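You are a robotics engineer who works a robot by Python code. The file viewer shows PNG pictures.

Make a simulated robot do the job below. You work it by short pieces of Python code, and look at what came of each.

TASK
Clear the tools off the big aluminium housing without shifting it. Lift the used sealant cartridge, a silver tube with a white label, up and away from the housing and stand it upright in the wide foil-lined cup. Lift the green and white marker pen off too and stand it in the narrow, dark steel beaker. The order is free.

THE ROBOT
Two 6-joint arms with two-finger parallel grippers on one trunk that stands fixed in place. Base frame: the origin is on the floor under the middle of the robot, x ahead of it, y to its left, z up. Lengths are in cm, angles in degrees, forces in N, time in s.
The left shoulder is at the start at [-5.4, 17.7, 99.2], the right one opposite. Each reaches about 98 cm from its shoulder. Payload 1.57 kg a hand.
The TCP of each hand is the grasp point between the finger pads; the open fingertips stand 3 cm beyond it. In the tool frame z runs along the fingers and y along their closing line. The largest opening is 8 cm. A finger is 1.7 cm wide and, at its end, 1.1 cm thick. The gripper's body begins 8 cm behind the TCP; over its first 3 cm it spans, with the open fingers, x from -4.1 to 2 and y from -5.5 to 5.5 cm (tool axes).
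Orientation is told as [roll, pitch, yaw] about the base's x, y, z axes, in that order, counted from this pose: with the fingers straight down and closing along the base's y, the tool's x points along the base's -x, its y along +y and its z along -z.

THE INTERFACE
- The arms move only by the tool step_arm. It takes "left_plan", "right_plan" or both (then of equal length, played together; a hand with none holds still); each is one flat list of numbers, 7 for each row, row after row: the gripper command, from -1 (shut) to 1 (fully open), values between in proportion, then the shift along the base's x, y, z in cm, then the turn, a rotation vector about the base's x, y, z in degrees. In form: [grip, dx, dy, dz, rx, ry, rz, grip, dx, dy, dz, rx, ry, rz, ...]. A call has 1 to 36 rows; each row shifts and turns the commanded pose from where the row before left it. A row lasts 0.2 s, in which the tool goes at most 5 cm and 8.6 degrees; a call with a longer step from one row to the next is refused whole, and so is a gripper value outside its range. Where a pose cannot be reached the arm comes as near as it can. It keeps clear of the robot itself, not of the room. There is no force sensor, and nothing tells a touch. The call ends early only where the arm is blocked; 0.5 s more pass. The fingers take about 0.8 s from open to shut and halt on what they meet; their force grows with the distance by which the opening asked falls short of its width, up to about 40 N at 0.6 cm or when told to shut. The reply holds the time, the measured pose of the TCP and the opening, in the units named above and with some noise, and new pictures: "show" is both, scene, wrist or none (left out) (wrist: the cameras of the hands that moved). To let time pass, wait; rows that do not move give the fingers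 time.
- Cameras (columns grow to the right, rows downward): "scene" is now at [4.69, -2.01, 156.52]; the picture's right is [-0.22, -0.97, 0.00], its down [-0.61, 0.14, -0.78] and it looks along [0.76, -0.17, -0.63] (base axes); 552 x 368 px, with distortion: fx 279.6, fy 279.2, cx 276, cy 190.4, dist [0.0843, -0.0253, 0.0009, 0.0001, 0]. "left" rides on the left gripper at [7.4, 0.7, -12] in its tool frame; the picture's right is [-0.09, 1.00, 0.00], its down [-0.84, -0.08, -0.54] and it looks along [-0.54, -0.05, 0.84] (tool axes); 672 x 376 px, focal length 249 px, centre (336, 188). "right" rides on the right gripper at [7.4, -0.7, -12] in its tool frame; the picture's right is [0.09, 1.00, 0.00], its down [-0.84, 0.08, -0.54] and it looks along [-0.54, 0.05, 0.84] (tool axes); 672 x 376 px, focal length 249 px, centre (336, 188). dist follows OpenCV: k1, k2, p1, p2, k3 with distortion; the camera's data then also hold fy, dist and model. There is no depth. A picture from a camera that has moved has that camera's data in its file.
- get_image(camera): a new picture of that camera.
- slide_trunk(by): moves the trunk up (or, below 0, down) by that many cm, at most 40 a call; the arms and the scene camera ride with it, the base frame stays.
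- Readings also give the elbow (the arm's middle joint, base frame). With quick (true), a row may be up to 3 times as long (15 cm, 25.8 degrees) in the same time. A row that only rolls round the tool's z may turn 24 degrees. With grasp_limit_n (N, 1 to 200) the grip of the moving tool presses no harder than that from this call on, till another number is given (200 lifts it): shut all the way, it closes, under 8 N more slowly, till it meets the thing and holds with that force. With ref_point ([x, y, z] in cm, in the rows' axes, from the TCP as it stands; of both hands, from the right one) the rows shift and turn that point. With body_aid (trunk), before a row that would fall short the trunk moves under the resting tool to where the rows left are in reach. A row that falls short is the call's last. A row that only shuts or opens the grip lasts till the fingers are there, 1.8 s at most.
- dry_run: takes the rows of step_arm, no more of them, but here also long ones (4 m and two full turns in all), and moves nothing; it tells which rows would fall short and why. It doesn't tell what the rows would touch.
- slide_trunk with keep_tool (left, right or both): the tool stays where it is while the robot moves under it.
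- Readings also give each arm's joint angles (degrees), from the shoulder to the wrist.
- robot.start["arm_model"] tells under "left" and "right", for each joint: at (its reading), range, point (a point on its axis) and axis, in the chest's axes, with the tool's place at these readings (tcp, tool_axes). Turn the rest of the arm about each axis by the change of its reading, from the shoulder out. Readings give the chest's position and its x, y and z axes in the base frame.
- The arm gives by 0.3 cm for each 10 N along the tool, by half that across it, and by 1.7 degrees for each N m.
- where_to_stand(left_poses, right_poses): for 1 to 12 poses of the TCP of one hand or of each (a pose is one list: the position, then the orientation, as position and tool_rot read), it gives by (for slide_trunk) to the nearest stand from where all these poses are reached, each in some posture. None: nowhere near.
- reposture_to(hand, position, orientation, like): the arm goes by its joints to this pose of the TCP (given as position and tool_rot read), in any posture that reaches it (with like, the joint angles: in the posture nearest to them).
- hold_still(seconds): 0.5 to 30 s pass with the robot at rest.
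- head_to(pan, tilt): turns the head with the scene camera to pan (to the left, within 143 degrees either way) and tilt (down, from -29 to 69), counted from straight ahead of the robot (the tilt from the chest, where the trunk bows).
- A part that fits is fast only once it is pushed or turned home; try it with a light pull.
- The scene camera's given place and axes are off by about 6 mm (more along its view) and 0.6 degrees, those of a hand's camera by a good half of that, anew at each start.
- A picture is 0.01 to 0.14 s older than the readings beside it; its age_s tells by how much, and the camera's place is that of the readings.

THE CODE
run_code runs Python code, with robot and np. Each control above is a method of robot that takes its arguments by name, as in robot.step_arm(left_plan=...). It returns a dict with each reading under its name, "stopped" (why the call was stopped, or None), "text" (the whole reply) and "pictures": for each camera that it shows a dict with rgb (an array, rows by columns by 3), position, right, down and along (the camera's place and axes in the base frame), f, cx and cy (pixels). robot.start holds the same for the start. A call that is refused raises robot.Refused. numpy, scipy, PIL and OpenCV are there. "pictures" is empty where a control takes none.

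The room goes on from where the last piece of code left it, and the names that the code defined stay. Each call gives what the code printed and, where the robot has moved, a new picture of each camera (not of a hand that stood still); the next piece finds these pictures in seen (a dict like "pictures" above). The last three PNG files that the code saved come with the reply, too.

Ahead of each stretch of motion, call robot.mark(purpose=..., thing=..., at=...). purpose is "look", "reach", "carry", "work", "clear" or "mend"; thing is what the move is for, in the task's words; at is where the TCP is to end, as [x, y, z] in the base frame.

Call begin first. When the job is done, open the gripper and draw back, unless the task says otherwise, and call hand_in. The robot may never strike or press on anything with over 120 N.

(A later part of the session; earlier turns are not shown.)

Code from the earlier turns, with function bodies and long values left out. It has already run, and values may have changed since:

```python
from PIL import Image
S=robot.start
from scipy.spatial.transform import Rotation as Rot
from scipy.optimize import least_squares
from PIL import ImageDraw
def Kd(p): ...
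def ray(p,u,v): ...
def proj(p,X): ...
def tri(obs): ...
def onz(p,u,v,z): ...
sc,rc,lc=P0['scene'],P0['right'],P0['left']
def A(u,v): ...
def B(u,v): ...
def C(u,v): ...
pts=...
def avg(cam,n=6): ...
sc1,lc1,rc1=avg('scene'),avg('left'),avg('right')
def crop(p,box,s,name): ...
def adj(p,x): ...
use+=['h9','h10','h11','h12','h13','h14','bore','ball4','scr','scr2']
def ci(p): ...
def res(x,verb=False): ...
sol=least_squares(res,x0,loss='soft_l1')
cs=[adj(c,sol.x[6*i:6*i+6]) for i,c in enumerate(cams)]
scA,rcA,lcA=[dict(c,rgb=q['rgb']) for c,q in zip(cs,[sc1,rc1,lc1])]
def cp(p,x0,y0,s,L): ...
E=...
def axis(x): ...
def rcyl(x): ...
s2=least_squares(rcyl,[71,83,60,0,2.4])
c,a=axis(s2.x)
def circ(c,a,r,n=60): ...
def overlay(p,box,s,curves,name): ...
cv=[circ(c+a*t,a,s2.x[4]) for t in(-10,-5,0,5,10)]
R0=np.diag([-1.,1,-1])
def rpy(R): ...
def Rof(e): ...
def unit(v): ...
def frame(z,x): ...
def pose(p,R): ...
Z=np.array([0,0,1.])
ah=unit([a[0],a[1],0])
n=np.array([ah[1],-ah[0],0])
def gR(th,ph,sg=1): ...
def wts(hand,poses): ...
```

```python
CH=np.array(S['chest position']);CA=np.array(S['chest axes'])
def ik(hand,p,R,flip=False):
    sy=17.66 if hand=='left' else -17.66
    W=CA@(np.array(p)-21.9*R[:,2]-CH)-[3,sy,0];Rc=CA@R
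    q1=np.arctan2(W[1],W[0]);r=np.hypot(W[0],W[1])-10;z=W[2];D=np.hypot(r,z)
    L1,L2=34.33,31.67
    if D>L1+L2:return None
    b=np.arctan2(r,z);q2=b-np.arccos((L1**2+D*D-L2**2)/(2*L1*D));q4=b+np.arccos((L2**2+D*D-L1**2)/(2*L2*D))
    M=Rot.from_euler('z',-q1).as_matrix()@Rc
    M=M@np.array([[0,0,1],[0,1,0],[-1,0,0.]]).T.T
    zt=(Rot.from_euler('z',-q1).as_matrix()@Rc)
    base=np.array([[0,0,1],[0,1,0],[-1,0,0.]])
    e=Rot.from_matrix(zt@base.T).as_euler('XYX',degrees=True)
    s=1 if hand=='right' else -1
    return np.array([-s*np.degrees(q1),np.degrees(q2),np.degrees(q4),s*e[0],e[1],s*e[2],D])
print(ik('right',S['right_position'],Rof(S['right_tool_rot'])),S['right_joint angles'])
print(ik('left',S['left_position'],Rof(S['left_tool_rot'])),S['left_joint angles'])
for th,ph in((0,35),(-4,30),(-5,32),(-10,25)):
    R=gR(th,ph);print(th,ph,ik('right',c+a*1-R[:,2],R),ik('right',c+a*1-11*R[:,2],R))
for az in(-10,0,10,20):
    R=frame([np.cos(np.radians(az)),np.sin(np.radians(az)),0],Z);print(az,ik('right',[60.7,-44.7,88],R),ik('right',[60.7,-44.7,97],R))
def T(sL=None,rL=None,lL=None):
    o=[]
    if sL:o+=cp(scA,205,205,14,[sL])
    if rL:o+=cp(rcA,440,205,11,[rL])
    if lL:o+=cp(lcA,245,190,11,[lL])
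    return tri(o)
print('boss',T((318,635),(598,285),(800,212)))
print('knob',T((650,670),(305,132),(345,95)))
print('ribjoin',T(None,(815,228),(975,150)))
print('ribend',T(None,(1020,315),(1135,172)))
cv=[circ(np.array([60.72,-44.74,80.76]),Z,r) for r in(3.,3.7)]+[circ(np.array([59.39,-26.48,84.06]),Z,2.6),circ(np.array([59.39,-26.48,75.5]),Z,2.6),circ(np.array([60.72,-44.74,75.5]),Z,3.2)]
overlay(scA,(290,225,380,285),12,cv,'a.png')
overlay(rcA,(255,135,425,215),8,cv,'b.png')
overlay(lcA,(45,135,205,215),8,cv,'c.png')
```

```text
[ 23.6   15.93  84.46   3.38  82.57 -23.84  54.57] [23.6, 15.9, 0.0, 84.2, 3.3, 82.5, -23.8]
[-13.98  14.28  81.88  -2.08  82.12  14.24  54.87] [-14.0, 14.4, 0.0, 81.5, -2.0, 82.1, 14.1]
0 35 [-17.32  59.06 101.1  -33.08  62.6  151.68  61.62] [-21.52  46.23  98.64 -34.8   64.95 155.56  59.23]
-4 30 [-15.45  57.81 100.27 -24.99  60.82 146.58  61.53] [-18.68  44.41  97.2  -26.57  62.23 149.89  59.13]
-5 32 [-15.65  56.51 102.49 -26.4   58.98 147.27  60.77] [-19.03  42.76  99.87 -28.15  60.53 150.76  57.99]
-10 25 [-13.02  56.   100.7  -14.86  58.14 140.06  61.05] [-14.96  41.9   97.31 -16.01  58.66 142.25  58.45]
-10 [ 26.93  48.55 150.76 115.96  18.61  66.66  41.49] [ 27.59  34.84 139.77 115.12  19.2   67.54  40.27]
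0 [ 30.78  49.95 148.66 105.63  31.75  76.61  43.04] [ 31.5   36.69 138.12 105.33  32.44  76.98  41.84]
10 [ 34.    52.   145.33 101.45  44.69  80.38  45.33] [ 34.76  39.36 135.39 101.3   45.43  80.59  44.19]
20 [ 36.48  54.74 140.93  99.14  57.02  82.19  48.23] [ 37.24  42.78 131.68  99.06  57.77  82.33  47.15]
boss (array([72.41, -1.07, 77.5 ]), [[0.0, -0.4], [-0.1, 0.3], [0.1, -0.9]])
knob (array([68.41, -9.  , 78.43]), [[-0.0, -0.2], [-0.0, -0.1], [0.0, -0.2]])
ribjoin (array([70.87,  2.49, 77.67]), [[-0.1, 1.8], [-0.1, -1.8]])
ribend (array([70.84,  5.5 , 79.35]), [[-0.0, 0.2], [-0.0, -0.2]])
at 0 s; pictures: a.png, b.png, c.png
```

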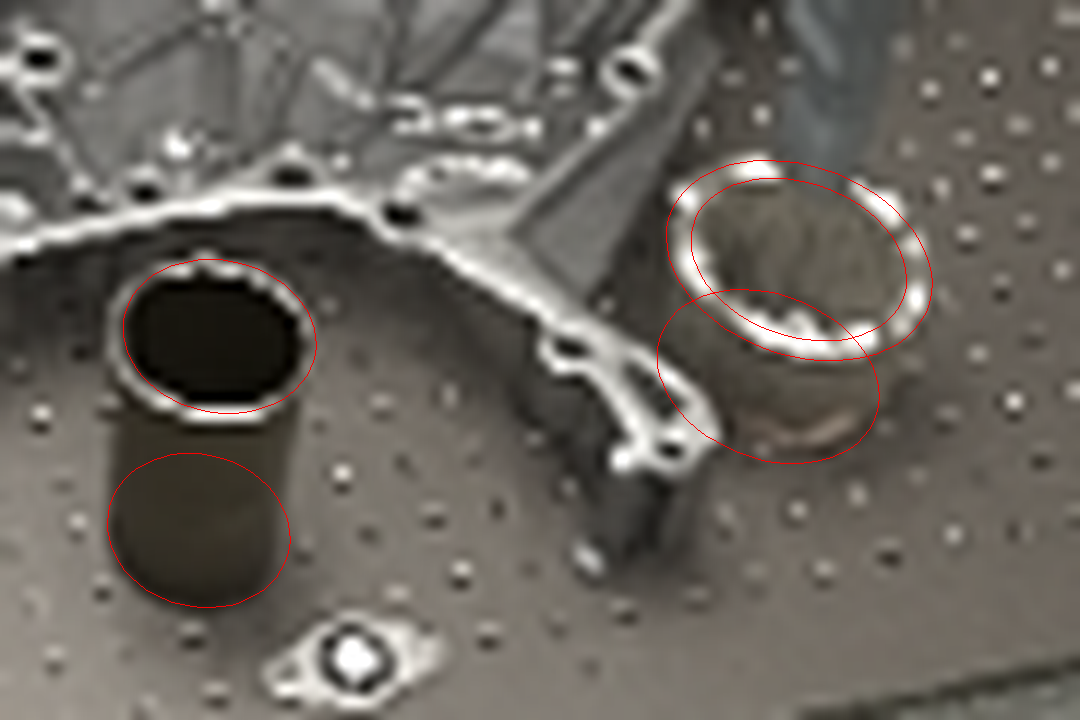

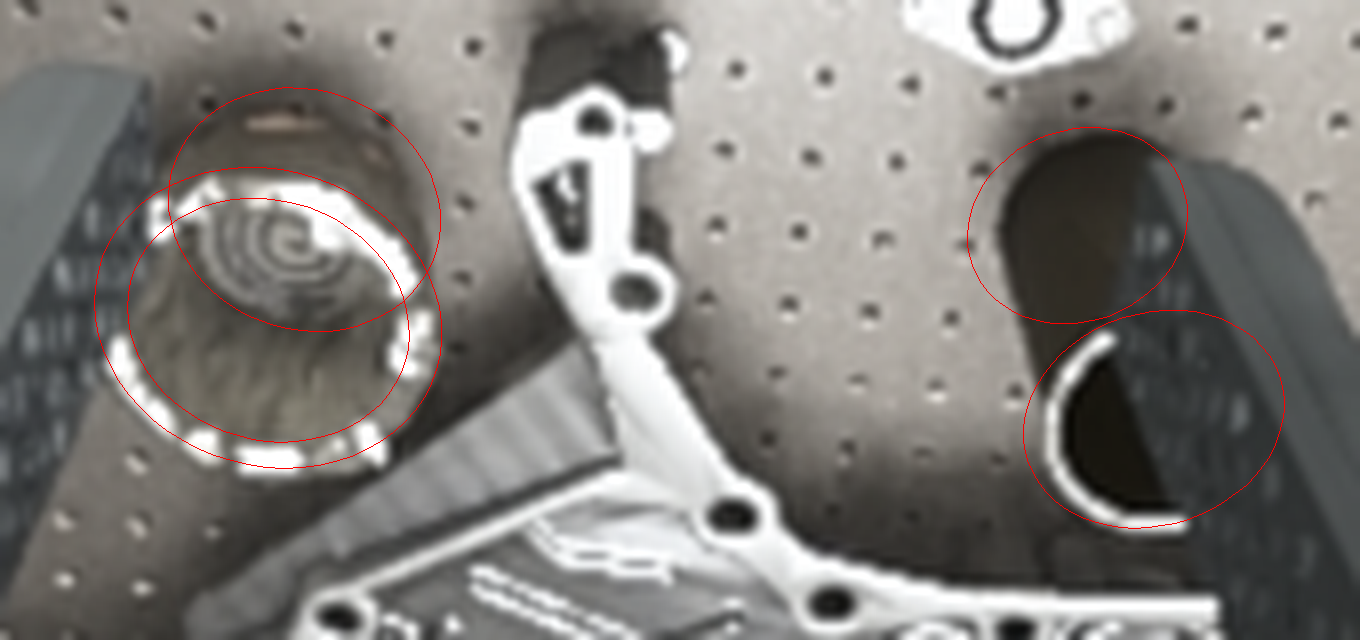

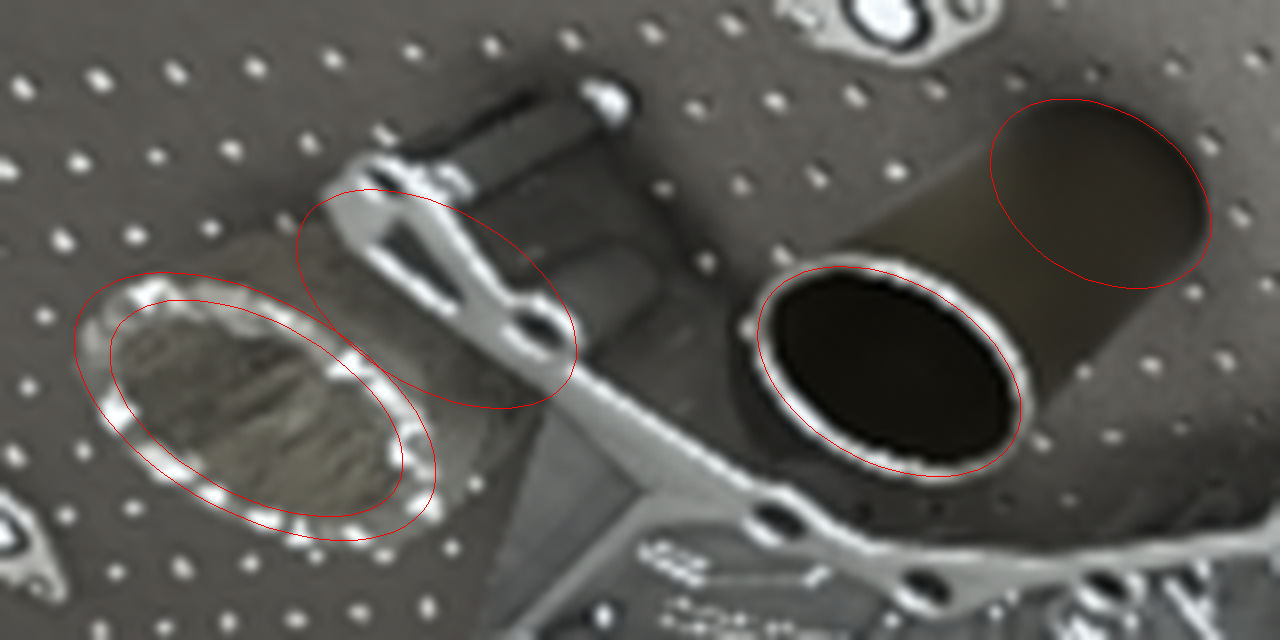

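```python
cmd={'left':[np.array(S['left_position'],float),Rof(S['left_tool_rot']),1.],'right':[np.array(S['right_position'],float),Rof(S['right_tool_rot']),1.]}
def ease(u):
    u=np.clip(u,0,1);return 0.5-0.5*np.cos(np.pi*u)
def slerp(Ra,Rb,s):return Rot.from_rotvec(Rot.from_matrix(Rb@Ra.T).as_rotvec()*s).as_matrix()@Ra
def line(st,p,R,g,N,u0=0,u1=1):
    out=[]
    for i in range(1,N+1):
        s=ease((i/N-u0)/(u1-u0));out.append([st[0]+(np.array(p)-st[0])*s,slerp(st[1],R,s),st[2]+(g-st[2])*s])
    return out
def rows(st,path):
    o=[];pp,RR=st[0],st[1]
    for p,R,g in path:
        o.append([g,*(p-pp),*Rot.from_matrix(R@RR.T).as_rotvec(degrees=True)]);pp,RR=p,R
    o=np.array(o);print('rows',len(o),'max step',np.linalg.norm(o[:,1:4],axis=1).max().round(2),np.linalg.norm(o[:,4:],axis=1).max().round(2))
    return [float(v) for v in o.ravel()]
def dry(**paths):
    r=robot.dry_run(**{h+'_plan':rows(cmd[h],p) for h,p in paths.items()});print(r['text']);return r
def go(limit=None,**paths):
    kw={h+'_plan':rows(cmd[h],p) for h,p in paths.items()}
    if limit:kw['grasp_limit_n']=limit
    r=robot.step_arm(**kw);print(r['text'])
    for h,p in paths.items():
        cmd[h]=list(p[-1]);print(h,'err',np.array(r[h+'_position'])-cmd[h][0],Rot.from_matrix(Rof(r[h+'_tool_rot'])@cmd[h][1].T).as_rotvec(degrees=True))
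    return r
gap=lambda w:w/4-1
Rg=gR(-3,30);pg=c+a*1-Rg[:,2]*0.8;ppre=pg-10*Rg[:,2]
N=27
pr=line(cmd['right'],ppre,Rg,gap(7),N)
pl=line(cmd['left'],[42,21,108],Rof([0,-22,-42]),1,N,0,0.6)
for q in pr[::3]:print(q[0],ik('right',q[0],q[1]))
print(ik('left',*pl[-1][:2]))
dry(left=pl,right=pr)
pr2=pr+line(pr[-1],pg,Rg,gap(7),6);pl2=pl+[pl[-1]]*6
_=dry(left=pl2,right=pr2)
```

```text
[ 46.05 -37.95 106.47] [ 23.48  15.93  84.54   3.46  82.5  -23.32  54.54]
[ 47.19 -36.13 105.74] [ 21.68  15.87  85.76   4.68  81.26 -15.72  54.12]
[ 49.58 -32.35 104.21] [17.74 15.86 88.41  6.49 77.99  0.3  53.23]
[ 52.92 -27.05 102.08] [11.74 16.42 92.24  6.91 72.33 23.44 52.1 ]
[ 56.81 -20.89  99.59] [ 4.05 18.69 96.46  3.41 65.45 52.21 51.4 ]
[ 60.78 -14.59  97.05] [-4.12 23.7  99.73 -4.87 60.36 84.05 52.02]
[64.35 -8.93 94.77] [-11.15  31.05 100.67 -14.92  59.23 113.79  54.21]
[67.09 -4.58 93.02] [-15.98  38.8   99.2  -22.61  60.92 135.95  57.06]
[68.68 -2.07 92.  ] [-18.47  44.35  97.05 -26.54  62.78 148.08  59.16]
[ 13.59  -6.5   89.24  21.12  70.32 -60.36  44.32]
rows 27 max step 1.59 4.56
rows 27 max step 2.65 7.32
every row is in reach
rows 33 max step 1.59 4.56
rows 33 max step 2.65 7.32
every row is in reach
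at 0 s; pictures: scene
```

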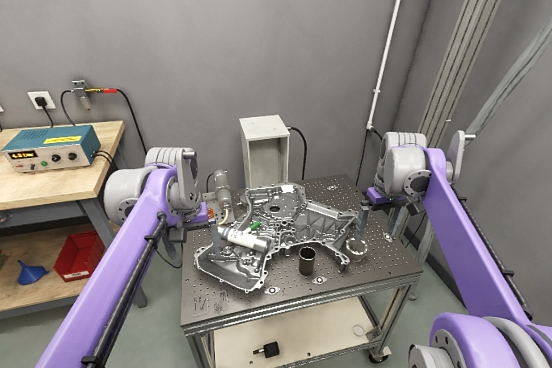

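```python
robot.mark(purpose="reach",thing="sealant cartridge",at=[float(v) for v in pg])
r=go(left=pl,right=pr)
sc2,lc2,rc2=avg('scene'),avg('left'),avg('right')
crop(rc2,(136,0,536,300),3.5,'a.png')
crop(lc2,(136,60,536,300),3.5,'b.png')
```

```text
rows 27 max step 1.59 4.56
rows 27 max step 2.65 7.32
t: 5.9
left_position: [41.99, 21.05, 108.06]
left_tool_rot: [0.0, -22.1, -42.0]
left_finger_gap: 7.99
left_joint angles: [13.6, -6.4, 0.0, 88.9, 21.3, 70.3, -60.4]
left_elbow: [-4.25, 16.72, 133.6]
right_position: [68.93, -1.61, 91.82]
right_tool_rot: [29.9, 2.3, -123.1]
right_finger_gap: 7.02
right_joint angles: [-19.0, 45.6, 0.0, 96.2, -27.3, 63.5, 150.4]
right_elbow: [20.89, -9.9, 119.7]
left joints allow a turn about the tool's z of: [110.0, -230.0]
right joints allow a turn about the tool's z of: [20.0, -320.0]
trunk travel left (down, up): [-27.5, 5.3]
chest position: [-8.33, -0.04, 99.75]
chest axes: [[0.9899, 0.0, -0.1418], [0.0, 1.0, 0.0], [0.1418, 0.0, 0.9899]]
head pan, tilt: [-12.9, 38.8]
left err [-0.01  0.05  0.06] [-0.07 -0.07 -0.  ]
right err [-0.06 -0.03  0.01] [-0.18  0.27  0.  ]
at 6 s; pictures: scene, right, left, a.png, b.png
```

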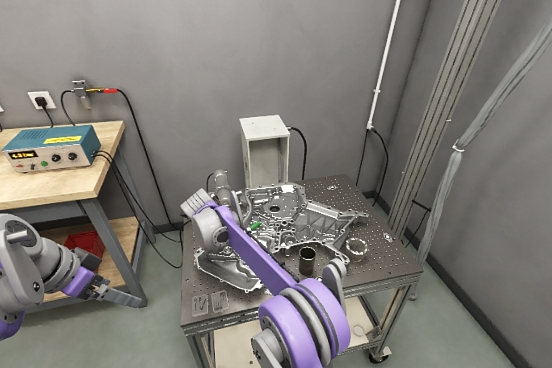

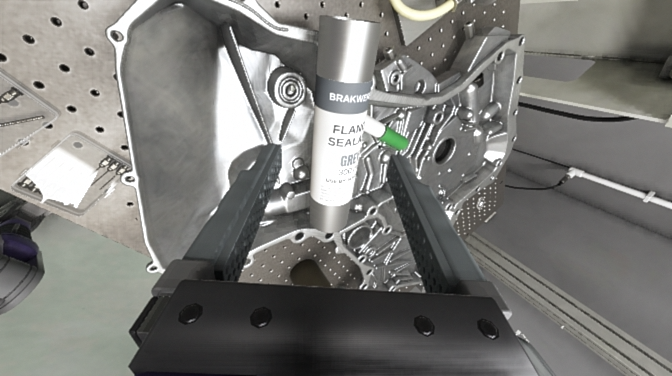

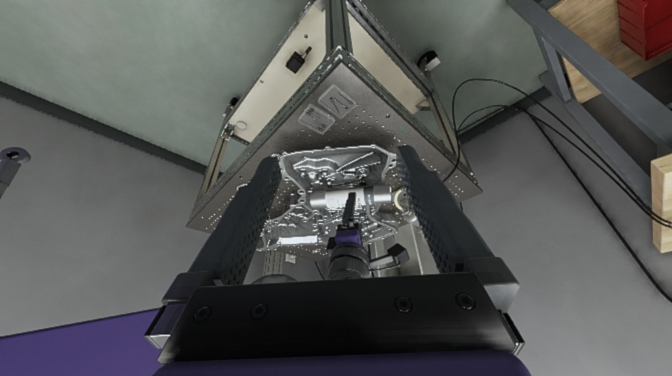

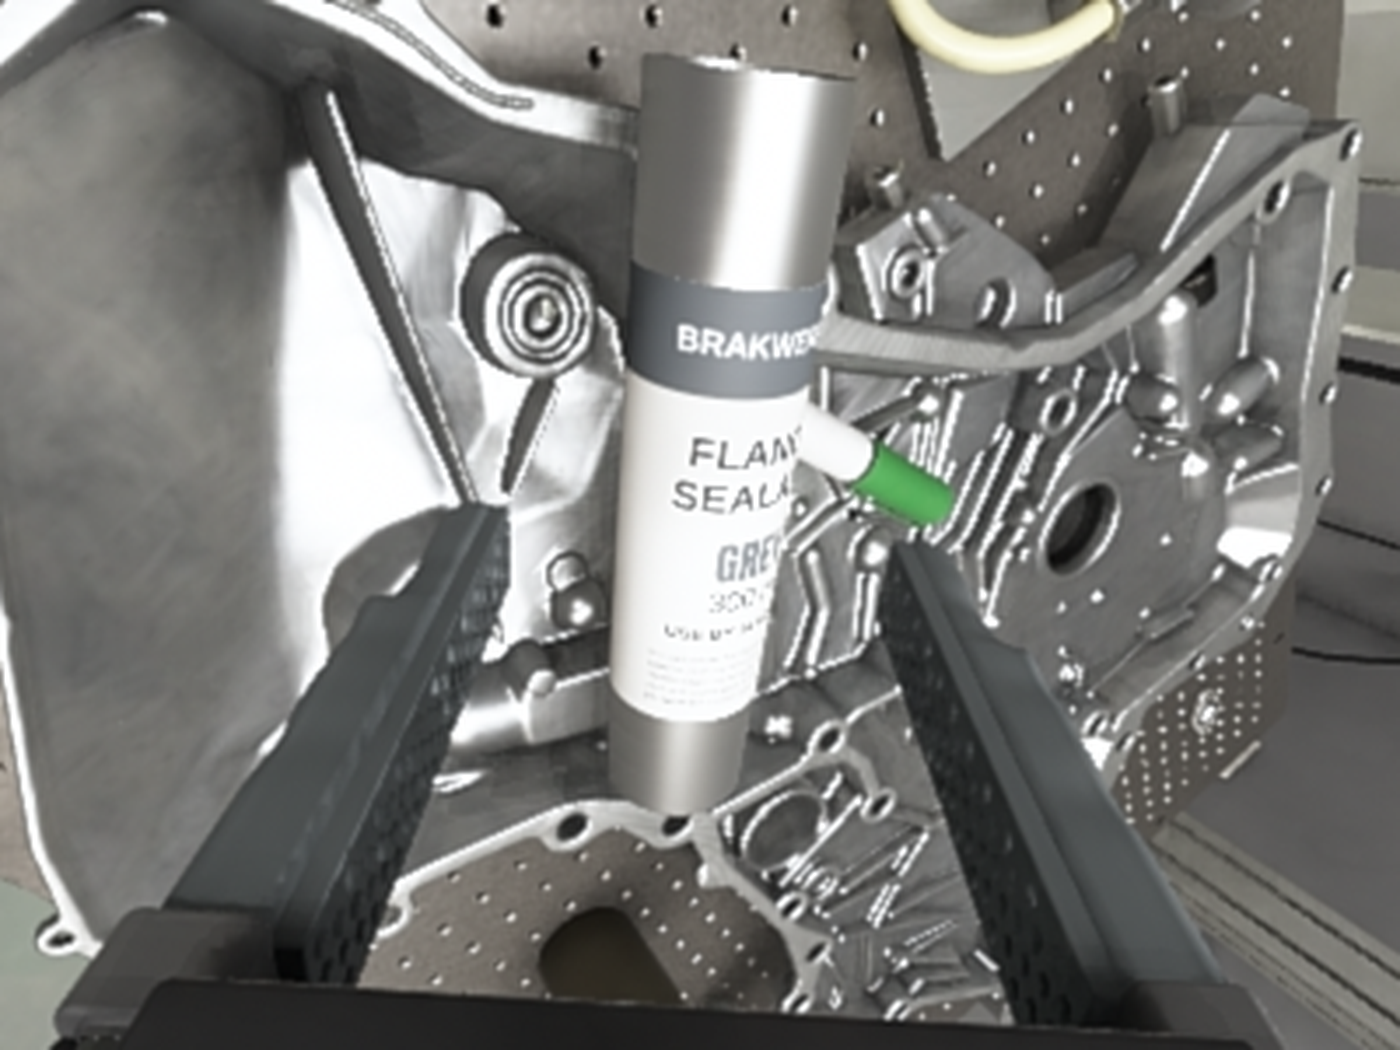

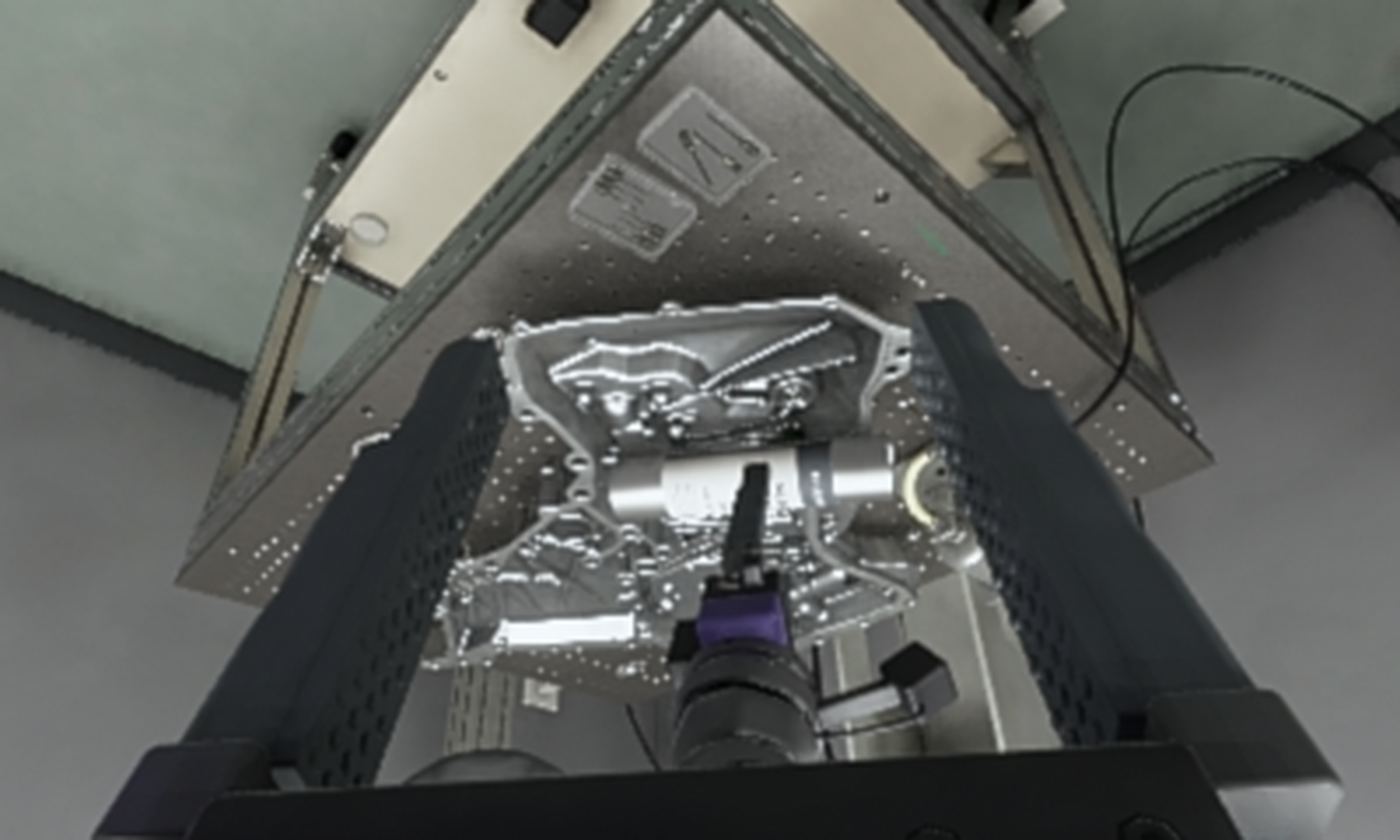

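```python
XP={k:sol.x[18+3*j:21+3*j] for j,k in enumerate(use)}
XP['boss']=np.array([72.41,-1.07,77.5]);XP['knob']=np.array([68.41,-9,78.43])
def tiles(p,keys,name,h=10,s=10,cols=6):
    rowsn=(len(keys)+cols-1)//cols;W=2*h*s
    im=Image.new('RGB',(cols*W,rowsn*W));d=ImageDraw.Draw(im);org={}
    for i,k in enumerate(keys):
        uv=proj(p,XP[k])[0];x0,y0=int(round(uv[0]))-h,int(round(uv[1]))-h
        t=Image.fromarray(p['rgb']).crop((x0,y0,x0+2*h,y0+2*h)).resize((W,W),Image.LANCZOS)
        ox,oy=(i%cols)*W,(i//cols)*W;im.paste(t,(ox,oy));q=(uv+.5-[x0,y0])*s+[ox,oy]
        d.ellipse([q[0]-2,q[1]-2,q[0]+2,q[1]+2],fill='red');d.text((ox+3,oy+3),k,fill='yellow');org[k]=(x0-ox/s,y0-oy/s)
    im.save(name);return lambda k,u,v:(p,org[k][0]+u/s-.5,org[k][1]+v/s-.5)
fr=tiles(rc2,['h2','h3','h4','h8','h9','h10','h11','bore','ball4','boss','knob','h12'],'a.png',h=12)
fl=tiles(lc2,['h2','h3','h4','h8','h9','h10','h11','scr','scr2','boss','knob','h12'],'b.png',h=12)
crop(rc2,(290,5,420,240),6,'c.png')
```

```text
at 6 s; pictures: a.png, b.png, c.png
```

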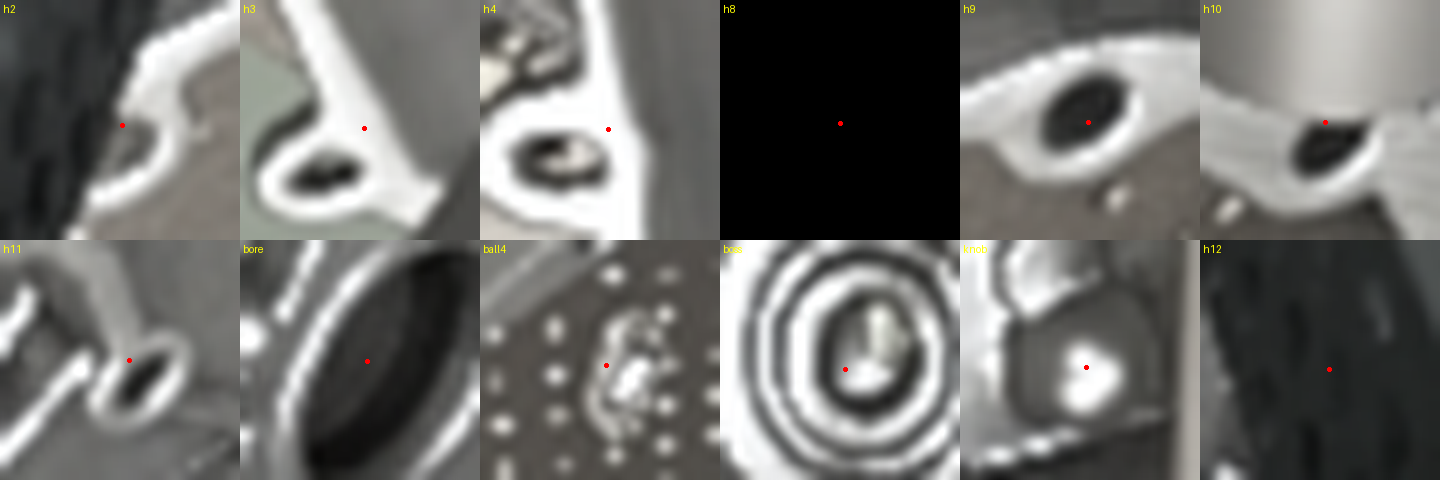

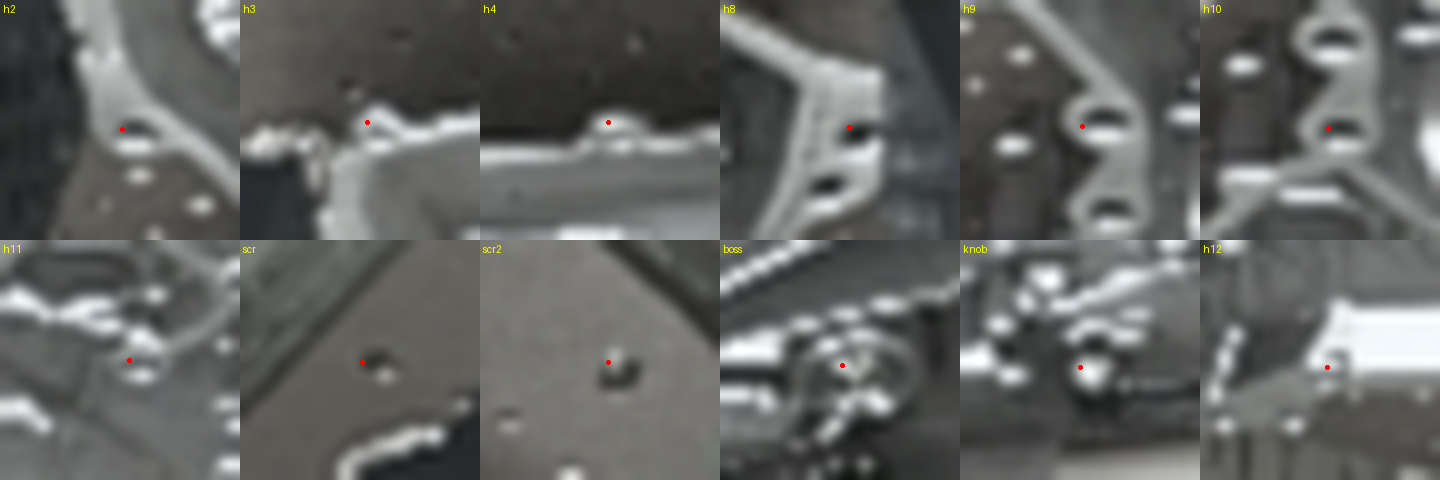

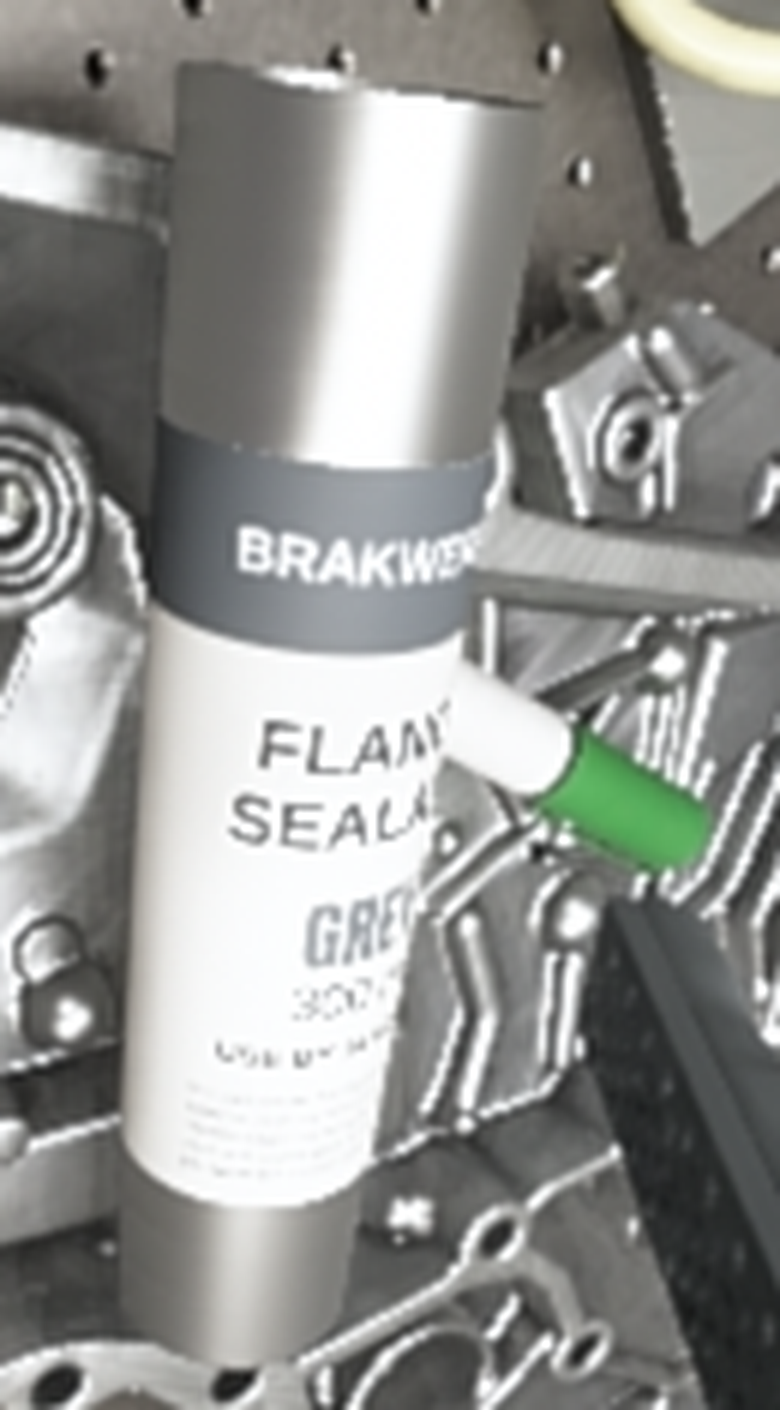

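```python
OB={k:list(pts[k]) for k in use if k!='beaker'}
OB['h8']=OB['h8'][1:]
OB['h9']=OB['h9']
for k,uv in dict(h3=(324,174),h4=(560,160),h9=(1084,112),h10=(1331,147),h11=(141,383),bore=(378,363),ball4=(632,376)).items():OB[k].append(fr(k,*uv))
for k,uv in dict(h2=(135,133),h4=(618,133),h8=(862,137),h9=(1102,123),h10=(1340,132),h11=(143,365),scr=(378,366),scr2=(618,370)).items():OB[k].append(fl(k,*uv))
OB['boss']=[(sc,)+cp(sc,205,205,14,[(318,635)])[0][1:],cp(rc,440,205,11,[(598,285)])[0],cp(lc,245,190,11,[(800,212)])[0],fr('boss',868,355),fl('boss',855,368)]
PIC=[(sc,0),(rc,1),(lc,2),(rc2,1),(lc2,2)]
def mount(p,x):
    q=dict(p);B_=np.stack([p['right'],p['down'],p['along']],1)
    q['position']=p['position']+B_@x[:3];B2=B_@Rot.from_rotvec(np.radians(x[3:6])).as_matrix()
    q['right'],q['down'],q['along']=B2.T;return q
MS=[np.array([.35,.35,.6,.4,.4,.4]),np.array([.2,.2,.3,.25,.25,.25]),np.array([.2,.2,.3,.25,.25,.25])]
def bundle(verb=True):
    global MX,XP,CAL,ZT,ZH
    keys=list(OB);npic=len(PIC);idx={id(p):i for i,(p,m) in enumerate(PIC)}
    def f(x,v=False):
        cs_=[mount(p,x[6*m:6*m+6]+x[18+6*i:24+6*i]) for i,(p,m) in enumerate(PIC)]
        r=[x[6*m:6*m+6]/MS[m] for m in range(3)]+[x[18:18+6*npic]/np.tile([.04]*3+[.08]*3,npic)]
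        o=18+6*npic
        for j,k in enumerate(keys):
            X=x[o+3*j:o+3*j+3];e=[proj(cs_[idx[id(p)]],X)[0]-[u,v_] for p,u,v_ in OB[k]]
            if v:print(k,X,np.array(e).ravel().round(1))
            r+=[q/0.4 for q in e]
            if k[0]=='h':r.append([(X[2]-x[-1])/0.15])
            if k[:3]=='scr':r.append([(X[2]-x[-2])/0.1])
        return np.concatenate(r)
    x0=np.concatenate([np.zeros(18+6*npic)]+[tri(OB[k])[0] for k in keys]+[[75.5,80.6]])
    s=least_squares(f,x0,loss='soft_l1');f(s.x,verb);x=s.x
    MX=x[:18].reshape(3,6);print(MX,x[-2:],s.cost);print(x[18:18+6*npic].reshape(-1,6))
    o=18+6*npic
    for j,k in enumerate(keys):XP[k]=x[o+3*j:o+3*j+3]
    CAL={id(p):mount(p,x[6*m:6*m+6]+x[18+6*i:24+6*i]) for i,(p,m) in enumerate(PIC)}
    ZT,ZH=x[-2:]
bundle()
def cal(p,m=None):return CAL[id(p)] if id(p) in CAL else mount(p,MX[m])
scA,rcA,lcA=[dict(cal(c_),rgb=q['rgb']) for c_,q in zip([sc,rc,lc],[sc1,rc1,lc1])]
rc2A,lc2A=cal(rc2),cal(lc2)
E=cp(scA,205,205,14,[(330,500),(500,562),(670,612),(340,322),(480,362),(720,440)])+cp(rcA,440,205,11,[(385,222),(550,355),(740,520),(820,590)])+cp(lcA,245,190,11,[(300,172),(530,270),(760,368),(875,418),(250,425),(670,595),(780,640)])
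E+=2*cp(rc2A,290,5,6,[(177,75),(161,410),(149,605),(135,850),(122,1130),(545,110),(498,450),(464,635),(368,1160)])
s2=least_squares(rcyl,[73,82.5,55,0,2.3]);print(s2.x,s2.fun)
c,a=axis(s2.x);rad=s2.x[4]
cv=[circ(c+a*t,a,rad) for t in(-11,-10,10,10.5)]
overlay(rc2A,(290,5,420,240),6,cv,'a.png')
overlay(lc2A,(290,170,410,230),10,cv,'b.png')
print('green',tri([(scA,)+cp(sc,205,205,14,[(768,245)])[0][1:],cp(lcA,245,190,11,[(205,655)])[0],cp(rc2A,290,5,6,[(692,840)])[0]]))
print('greenend',tri([(scA,)+cp(sc,205,205,14,[(645,325)])[0][1:],cp(lcA,245,190,11,[(362,558)])[0],cp(rc2A,290,5,6,[(560,762)])[0]]))
```

```text
ball1 [ 54.14 -29.16  76.02] [-0.3 -0.  -0.1  0.1 -0.1 -0.1]
ball2 [ 54.16 -13.19  76.05] [-0.  -0.  -0.   0.1 -0.  -0.1]
ball3 [ 66.07 -61.2   75.97] [-0.  0. -0.  0.]
h1 [54.55 -9.89 80.81] [-0.1  0.1 -0.1 -0.   0.   0. ]
h2 [ 57.57 -11.83  80.78] [-0.1 -0.2 -0.1 -0.   0.  -0.2  0.1  0.1]
h3 [52.72 -5.12 80.78] [ 0.1  0.3  0.2  0.1 -0.2  0.   0.  -0.1]
h4 [58.28  1.92 80.75] [-0.1 -0.1  0.1 -0.  -0.4  0.  -0.  -0.1 -0.2  0. ]
h5 [ 68.72 -43.33  80.75] [ 0.1  0.2  0.1 -0.2  0.   0.6]
h6 [ 55.4  -38.35  80.79] [-0.3  0.5 -0.1  0.3 -0.1 -0.2]
h7 [ 67.17 -31.8   80.77] [ 0.4 -0.1  0.   0.1  0.1 -0.2]
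h8 [71.58  8.64 80.75] [ 0.1  0.  -0.1  0.3 -0.1 -0.4]
h9 [ 63.59 -14.19  80.76] [ 0.2 -0.1 -0.1 -0.4  1.8  0.1  0.1  0.4  0.3 -0.2]
h10 [ 66.26 -17.62  80.77] [-0.   0.1 -0.   0.  -0.  -0.  -0.   0. ]
h11 [ 73.5  -25.87  80.7 ] [ 0.  -0.1  0.2 -0.1 -0.   0.   0.2 -0.  -0.2 -0.2]
h12 [ 77.72 -46.61  80.46] [-0.1 -0.5  0.2  0.  -0.3 -0.1]
h13 [ 64.86 -34.41  80.79] [ 0.6  0.2  0.   0.2  0.1 -0.1]
h14 [ 59.27 -37.15  80.72] [ 0.2  0.1  0.1 -0.2 -0.   0.4]
bore [ 88.24 -22.13  78.97] [-0.2  0.5 -0.  -0.4  0.4  0. ]
ball4 [100.18 -53.3   75.8 ] [ 0.  -0.3  0.1  0.2 -0.3  0. ]
scr [ 51.68 -25.17  75.69] [-0.1 -0.3 -0.1  0.   0.  -0.3  0.1 -0. ]
scr2 [64.88 13.02 75.65] [ 0.   0.1  0.  -0.3  0.2  0.2 -0.1  0.2]
boss [72.64 -1.14 77.54] [-0.  -0.5 -0.8  0.7  0.1 -0.3 -0.4  0.   0.2  0.4]
[[ 0.08  0.   -0.46  0.52  0.87  0.46]
 [-0.02 -0.04  0.45  0.18  0.01 -0.1 ]
 [-0.01 -0.04 -0.39 -0.06 -0.24  0.  ]] [75.67 80.75] 28.281256176036297
[[ 0.    0.   -0.    0.01  0.01  0.01]
 [-0.   -0.    0.01  0.03 -0.01 -0.02]
 [ 0.    0.   -0.01 -0.02 -0.01  0.  ]
 [ 0.    0.   -0.01 -0.02  0.02  0.01]
 [-0.   -0.    0.01  0.01 -0.   -0.  ]]
[73.29 82.61 56.39  2.8   2.24] [-0.09  0.09 -0.02 -0.12 -0.04 -0.13 -0.04  0.03 -0.05 -0.09 -0.12 -0.07
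 -0.02 -0.01  0.03 -0.06 -0.07  0.07  0.03  0.05  0.05 -0.   -0.01  0.13
  0.1  -0.02  0.07  0.03  0.05  0.05 -0.   -0.01  0.13  0.1  -0.02]
green (array([ 81.33, -14.68,  79.86]), [[0.1, -0.4], [0.0, -0.1], [-1.2, 0.0]])
greenend (array([ 79.23, -10.9 ,  79.58]), [[0.2, -0.1], [0.2, 0.2], [-0.6, 0.1]])
at 6 s; pictures: a.png, b.png
```

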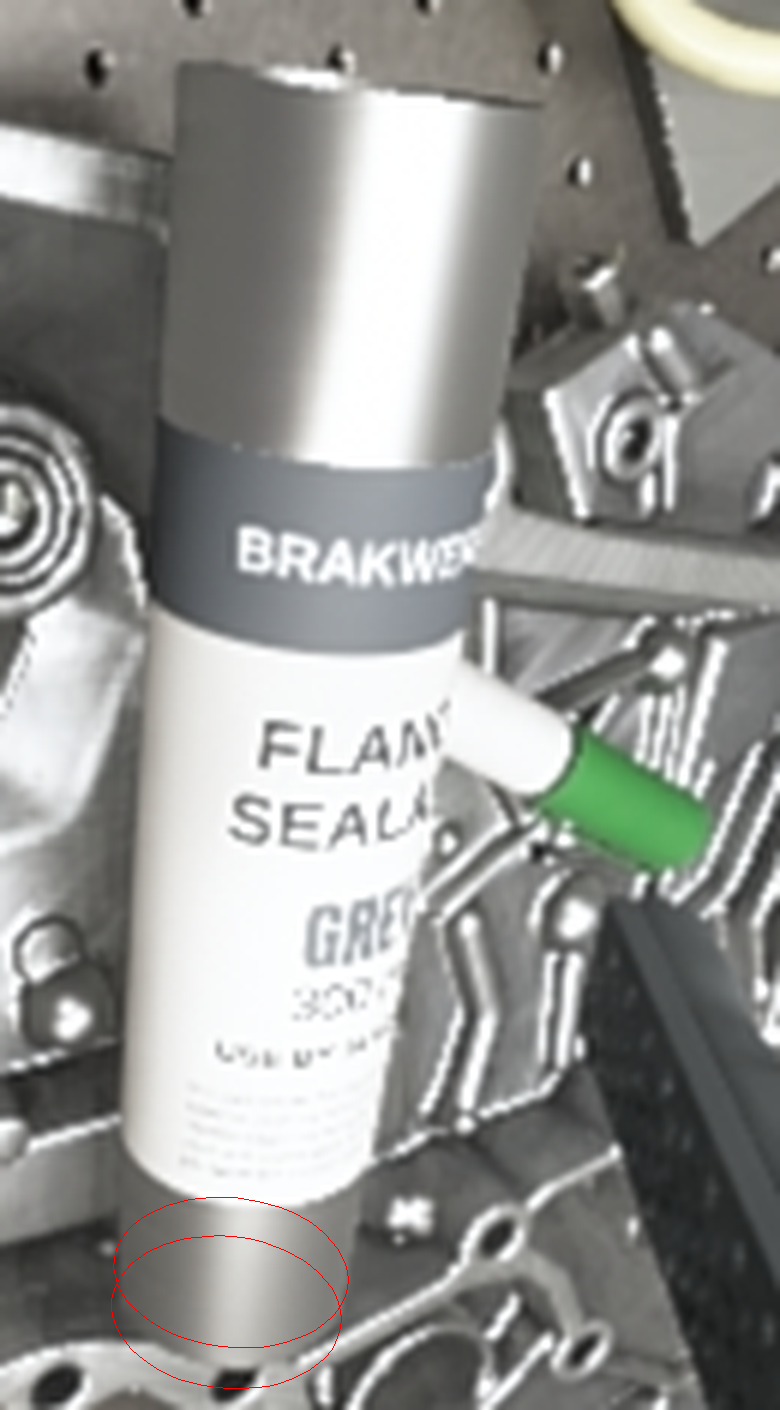

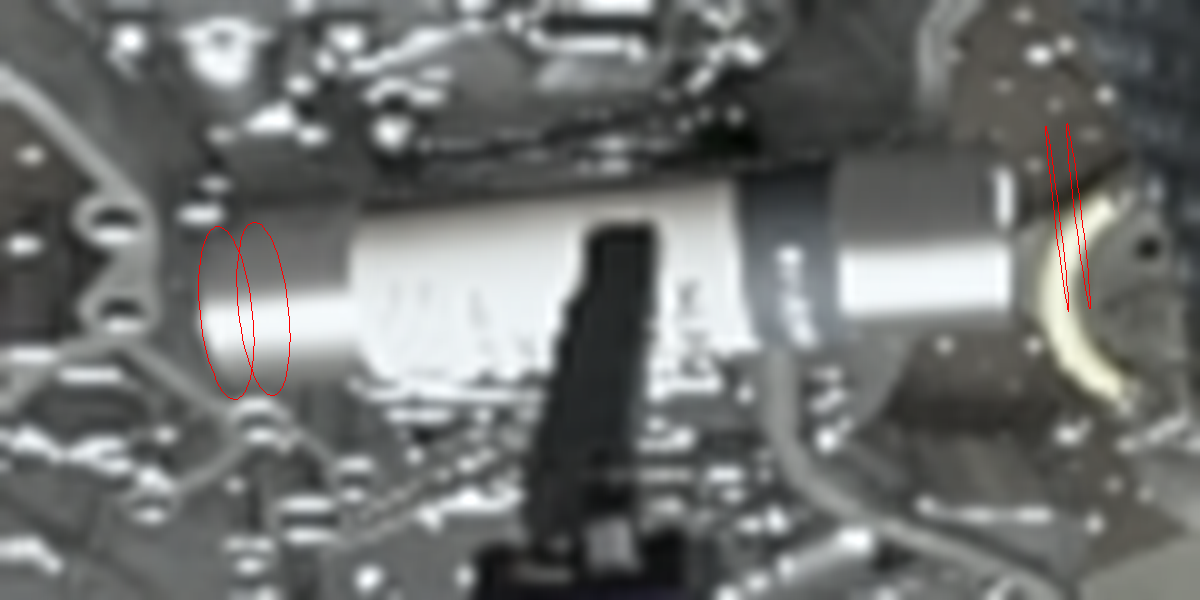

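```python
E+=2*cp(lc2A,290,170,10,[(365,208),(550,190),(725,176),(830,165),(995,152),(1000,320),(750,345),(380,383)])
s2=least_squares(rcyl,[73,82.5,55,0,2.3],loss='soft_l1',f_scale=.05);print(s2.x,s2.fun)
c,a=axis(s2.x);rad=s2.x[4]
cv=[circ(c+a*t,a,rad) for t in(-11,-10.5,8.5,9)]
overlay(rc2A,(290,5,420,240),6,cv,'a.png')
overlay(lc2A,(290,170,410,230),10,cv,'b.png')
overlay(lcA,(245,190,360,275),11,cv,'c.png')
```

```text
[73.09 82.82 57.5   4.55  2.19] [-0.04  0.13  0.01 -0.09 -0.   -0.07 -0.02 -0.01 -0.17 -0.24 -0.09 -0.02
  0.05  0.07  0.08 -0.06 -0.09  0.04  0.02  0.04  0.05  0.02  0.    0.15
  0.13  0.05  0.04  0.02  0.04  0.05  0.02  0.    0.15  0.13  0.05  0.06
  0.01 -0.1  -0.1  -0.21 -0.15 -0.09  0.03  0.06  0.01 -0.1  -0.1  -0.21
 -0.15 -0.09  0.03]
at 6 s; pictures: a.png, b.png, c.png
```

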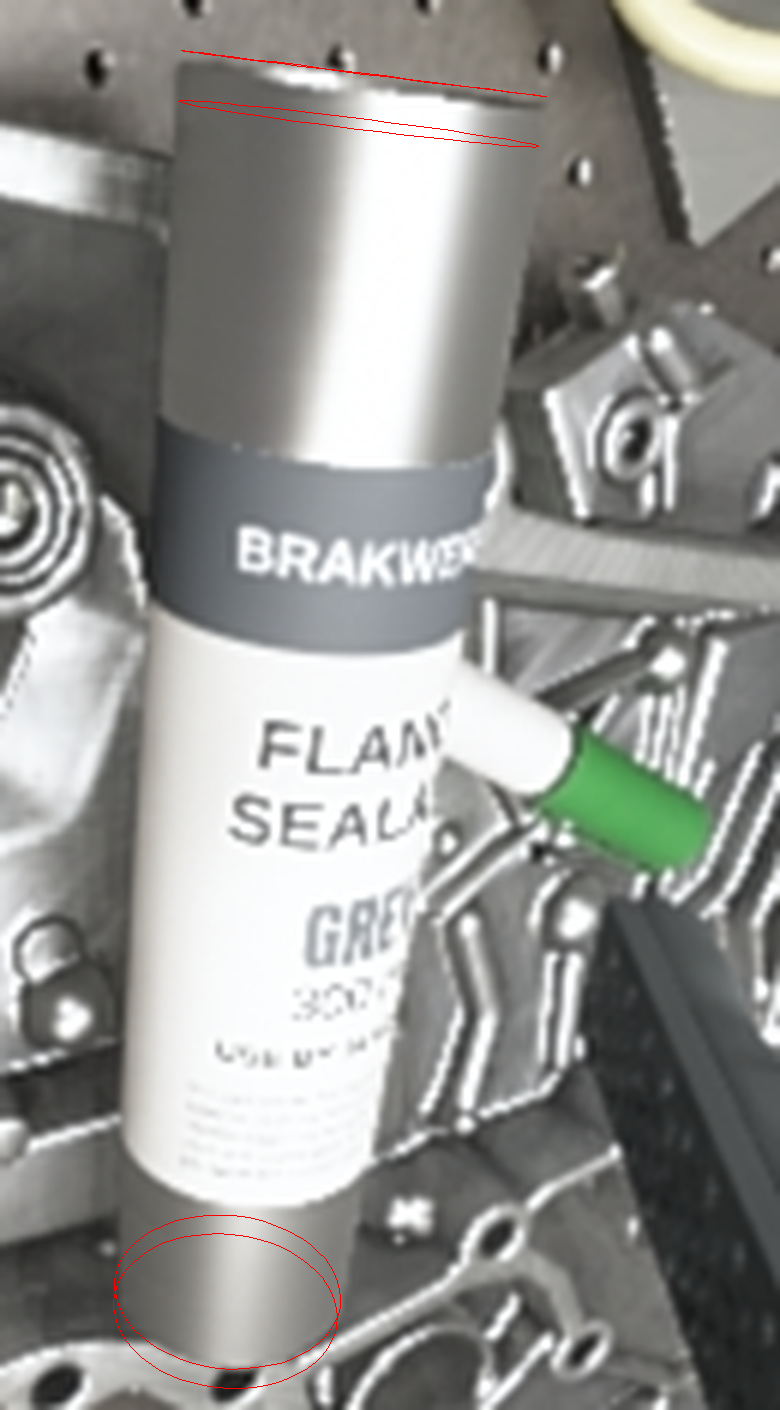

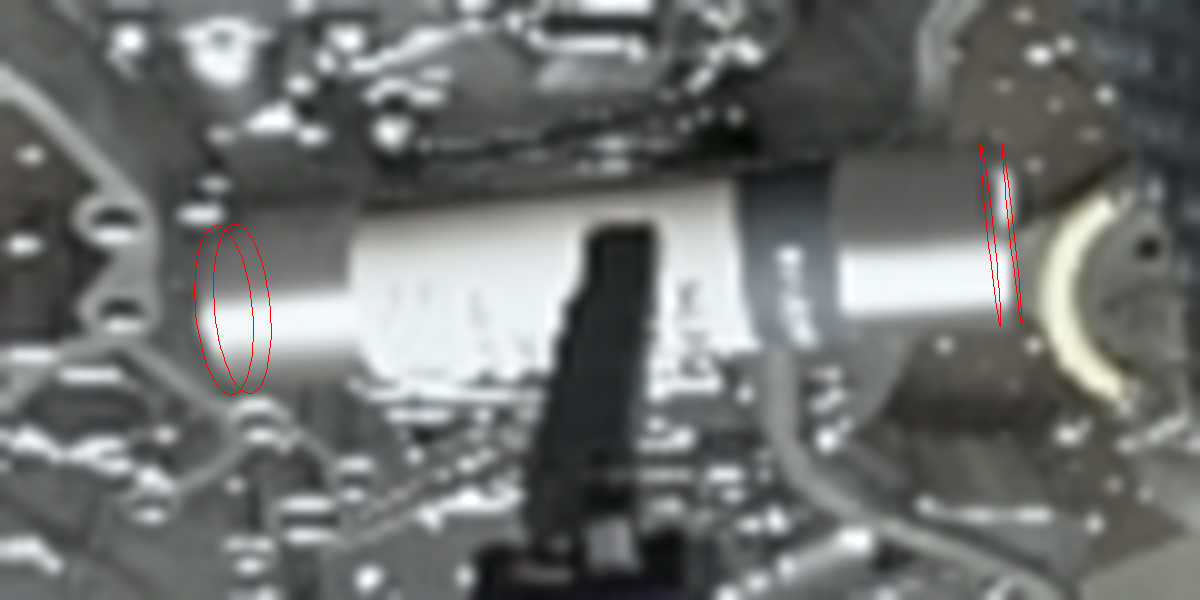

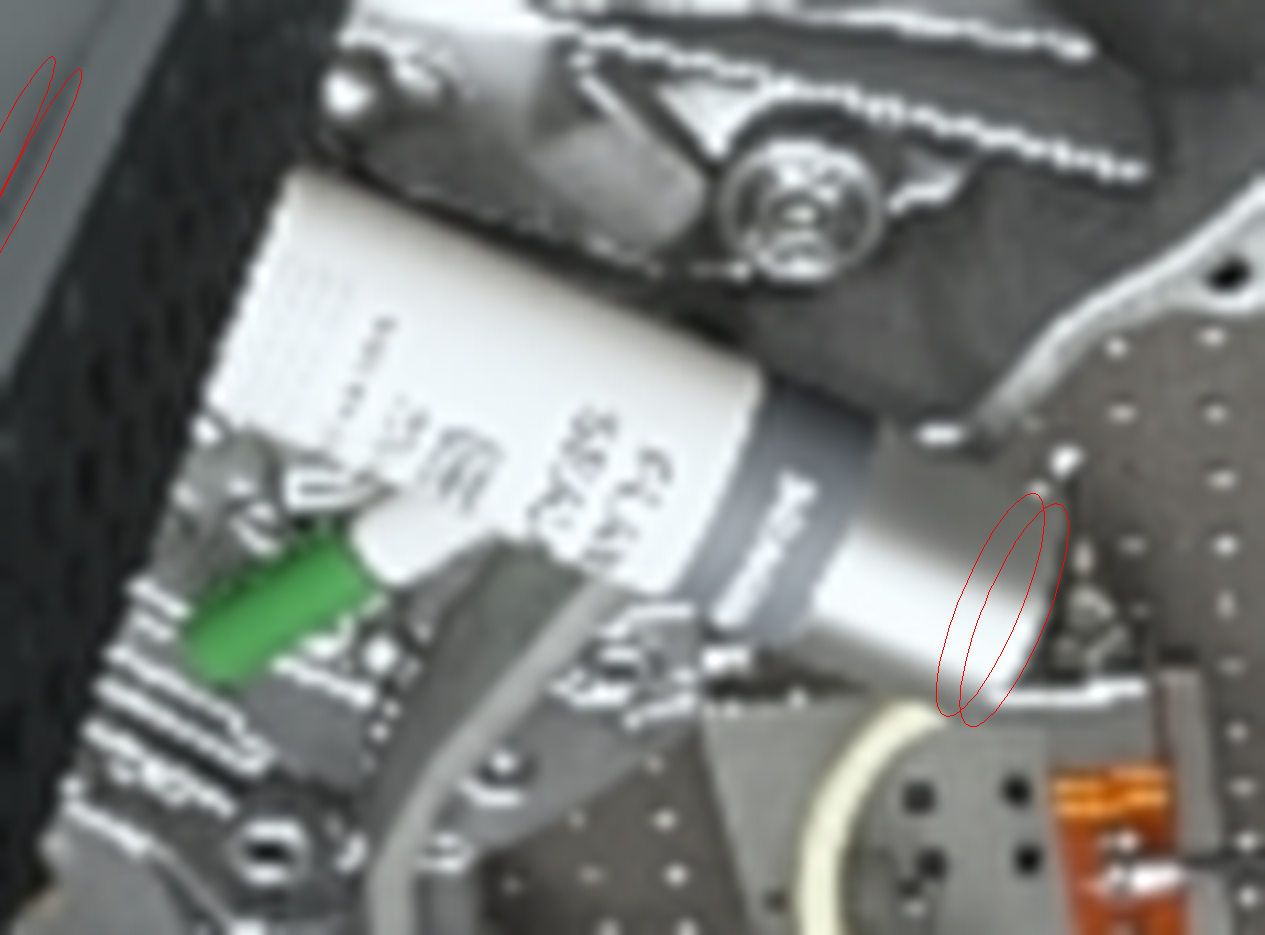

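```python
n2=unit(np.cross(a,Z));up2=np.cross(n2,a)
ph=np.radians(30);Rg=frame(-np.cos(ph)*up2+np.sin(ph)*n2,a)
tg=1.3;pg=c+a*tg-0.6*Rg[:,2]
print(pg,rpy(Rg),ik('right',pg,Rg),(pg-cmd['right'][0])@Rg)
for sgn in(1,-1):print(pg+3*Rg[:,2]+sgn*4.6*Rg[:,1])
pa=line(cmd['right'],pg,Rg,gap(7),8)
d=dry(right=pa)
if 'every row' in d['text']:
    robot.mark(purpose="reach",thing="sealant cartridge",at=[float(v) for v in pg])
    r=go(limit=20,right=pa+[[pg,Rg,-1.]])
    rc3=avg('right',3);lc3=avg('left',3)
    crop(lc3,(280,150,420,250),8,'a.png')
```

```text
[73.52 -3.78 83.44] [  30.      4.55 -122.5 ] [-15.32  57.72 100.18 -24.23  59.98 146.55  61.53] [-0.09  0.14  9.76]
[78.15 -6.71 83.14]
[71.63 -2.12 78.56]
rows 8 max step 1.87 0.39
every row is in reach
rows 9 max step 1.87 0.39
t: 9.3
left_position: [41.99, 21.05, 108.05]
left_tool_rot: [0.0, -22.1, -42.0]
left_finger_gap: 7.99
left_joint angles: [13.6, -6.4, 0.0, 88.9, 21.3, 70.3, -60.4]
left_elbow: [-4.25, 16.72, 133.6]
right_position: [73.65, -3.73, 83.5]
right_tool_rot: [29.6, 4.3, -122.7]
right_finger_gap: 4.53
right_joint angles: [-15.3, 58.0, 0.0, 99.5, -24.1, 60.3, 146.6]
right_elbow: [25.16, -10.01, 113.21]
right joints allow a turn about the tool's z of: [20.0, -310.0]
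trunk travel left (down, up): [-27.5, 5.3]
chest position: [-8.32, -0.04, 99.75]
chest axes: [[0.9899, 0.0, -0.1418], [0.0, 1.0, 0.0], [0.1418, 0.0, 0.9899]]
head pan, tilt: [-12.9, 38.8]
right err [0.13 0.05 0.06] [ 0.    0.47 -0.17]
at 9 s; pictures: scene, right, a.png
```

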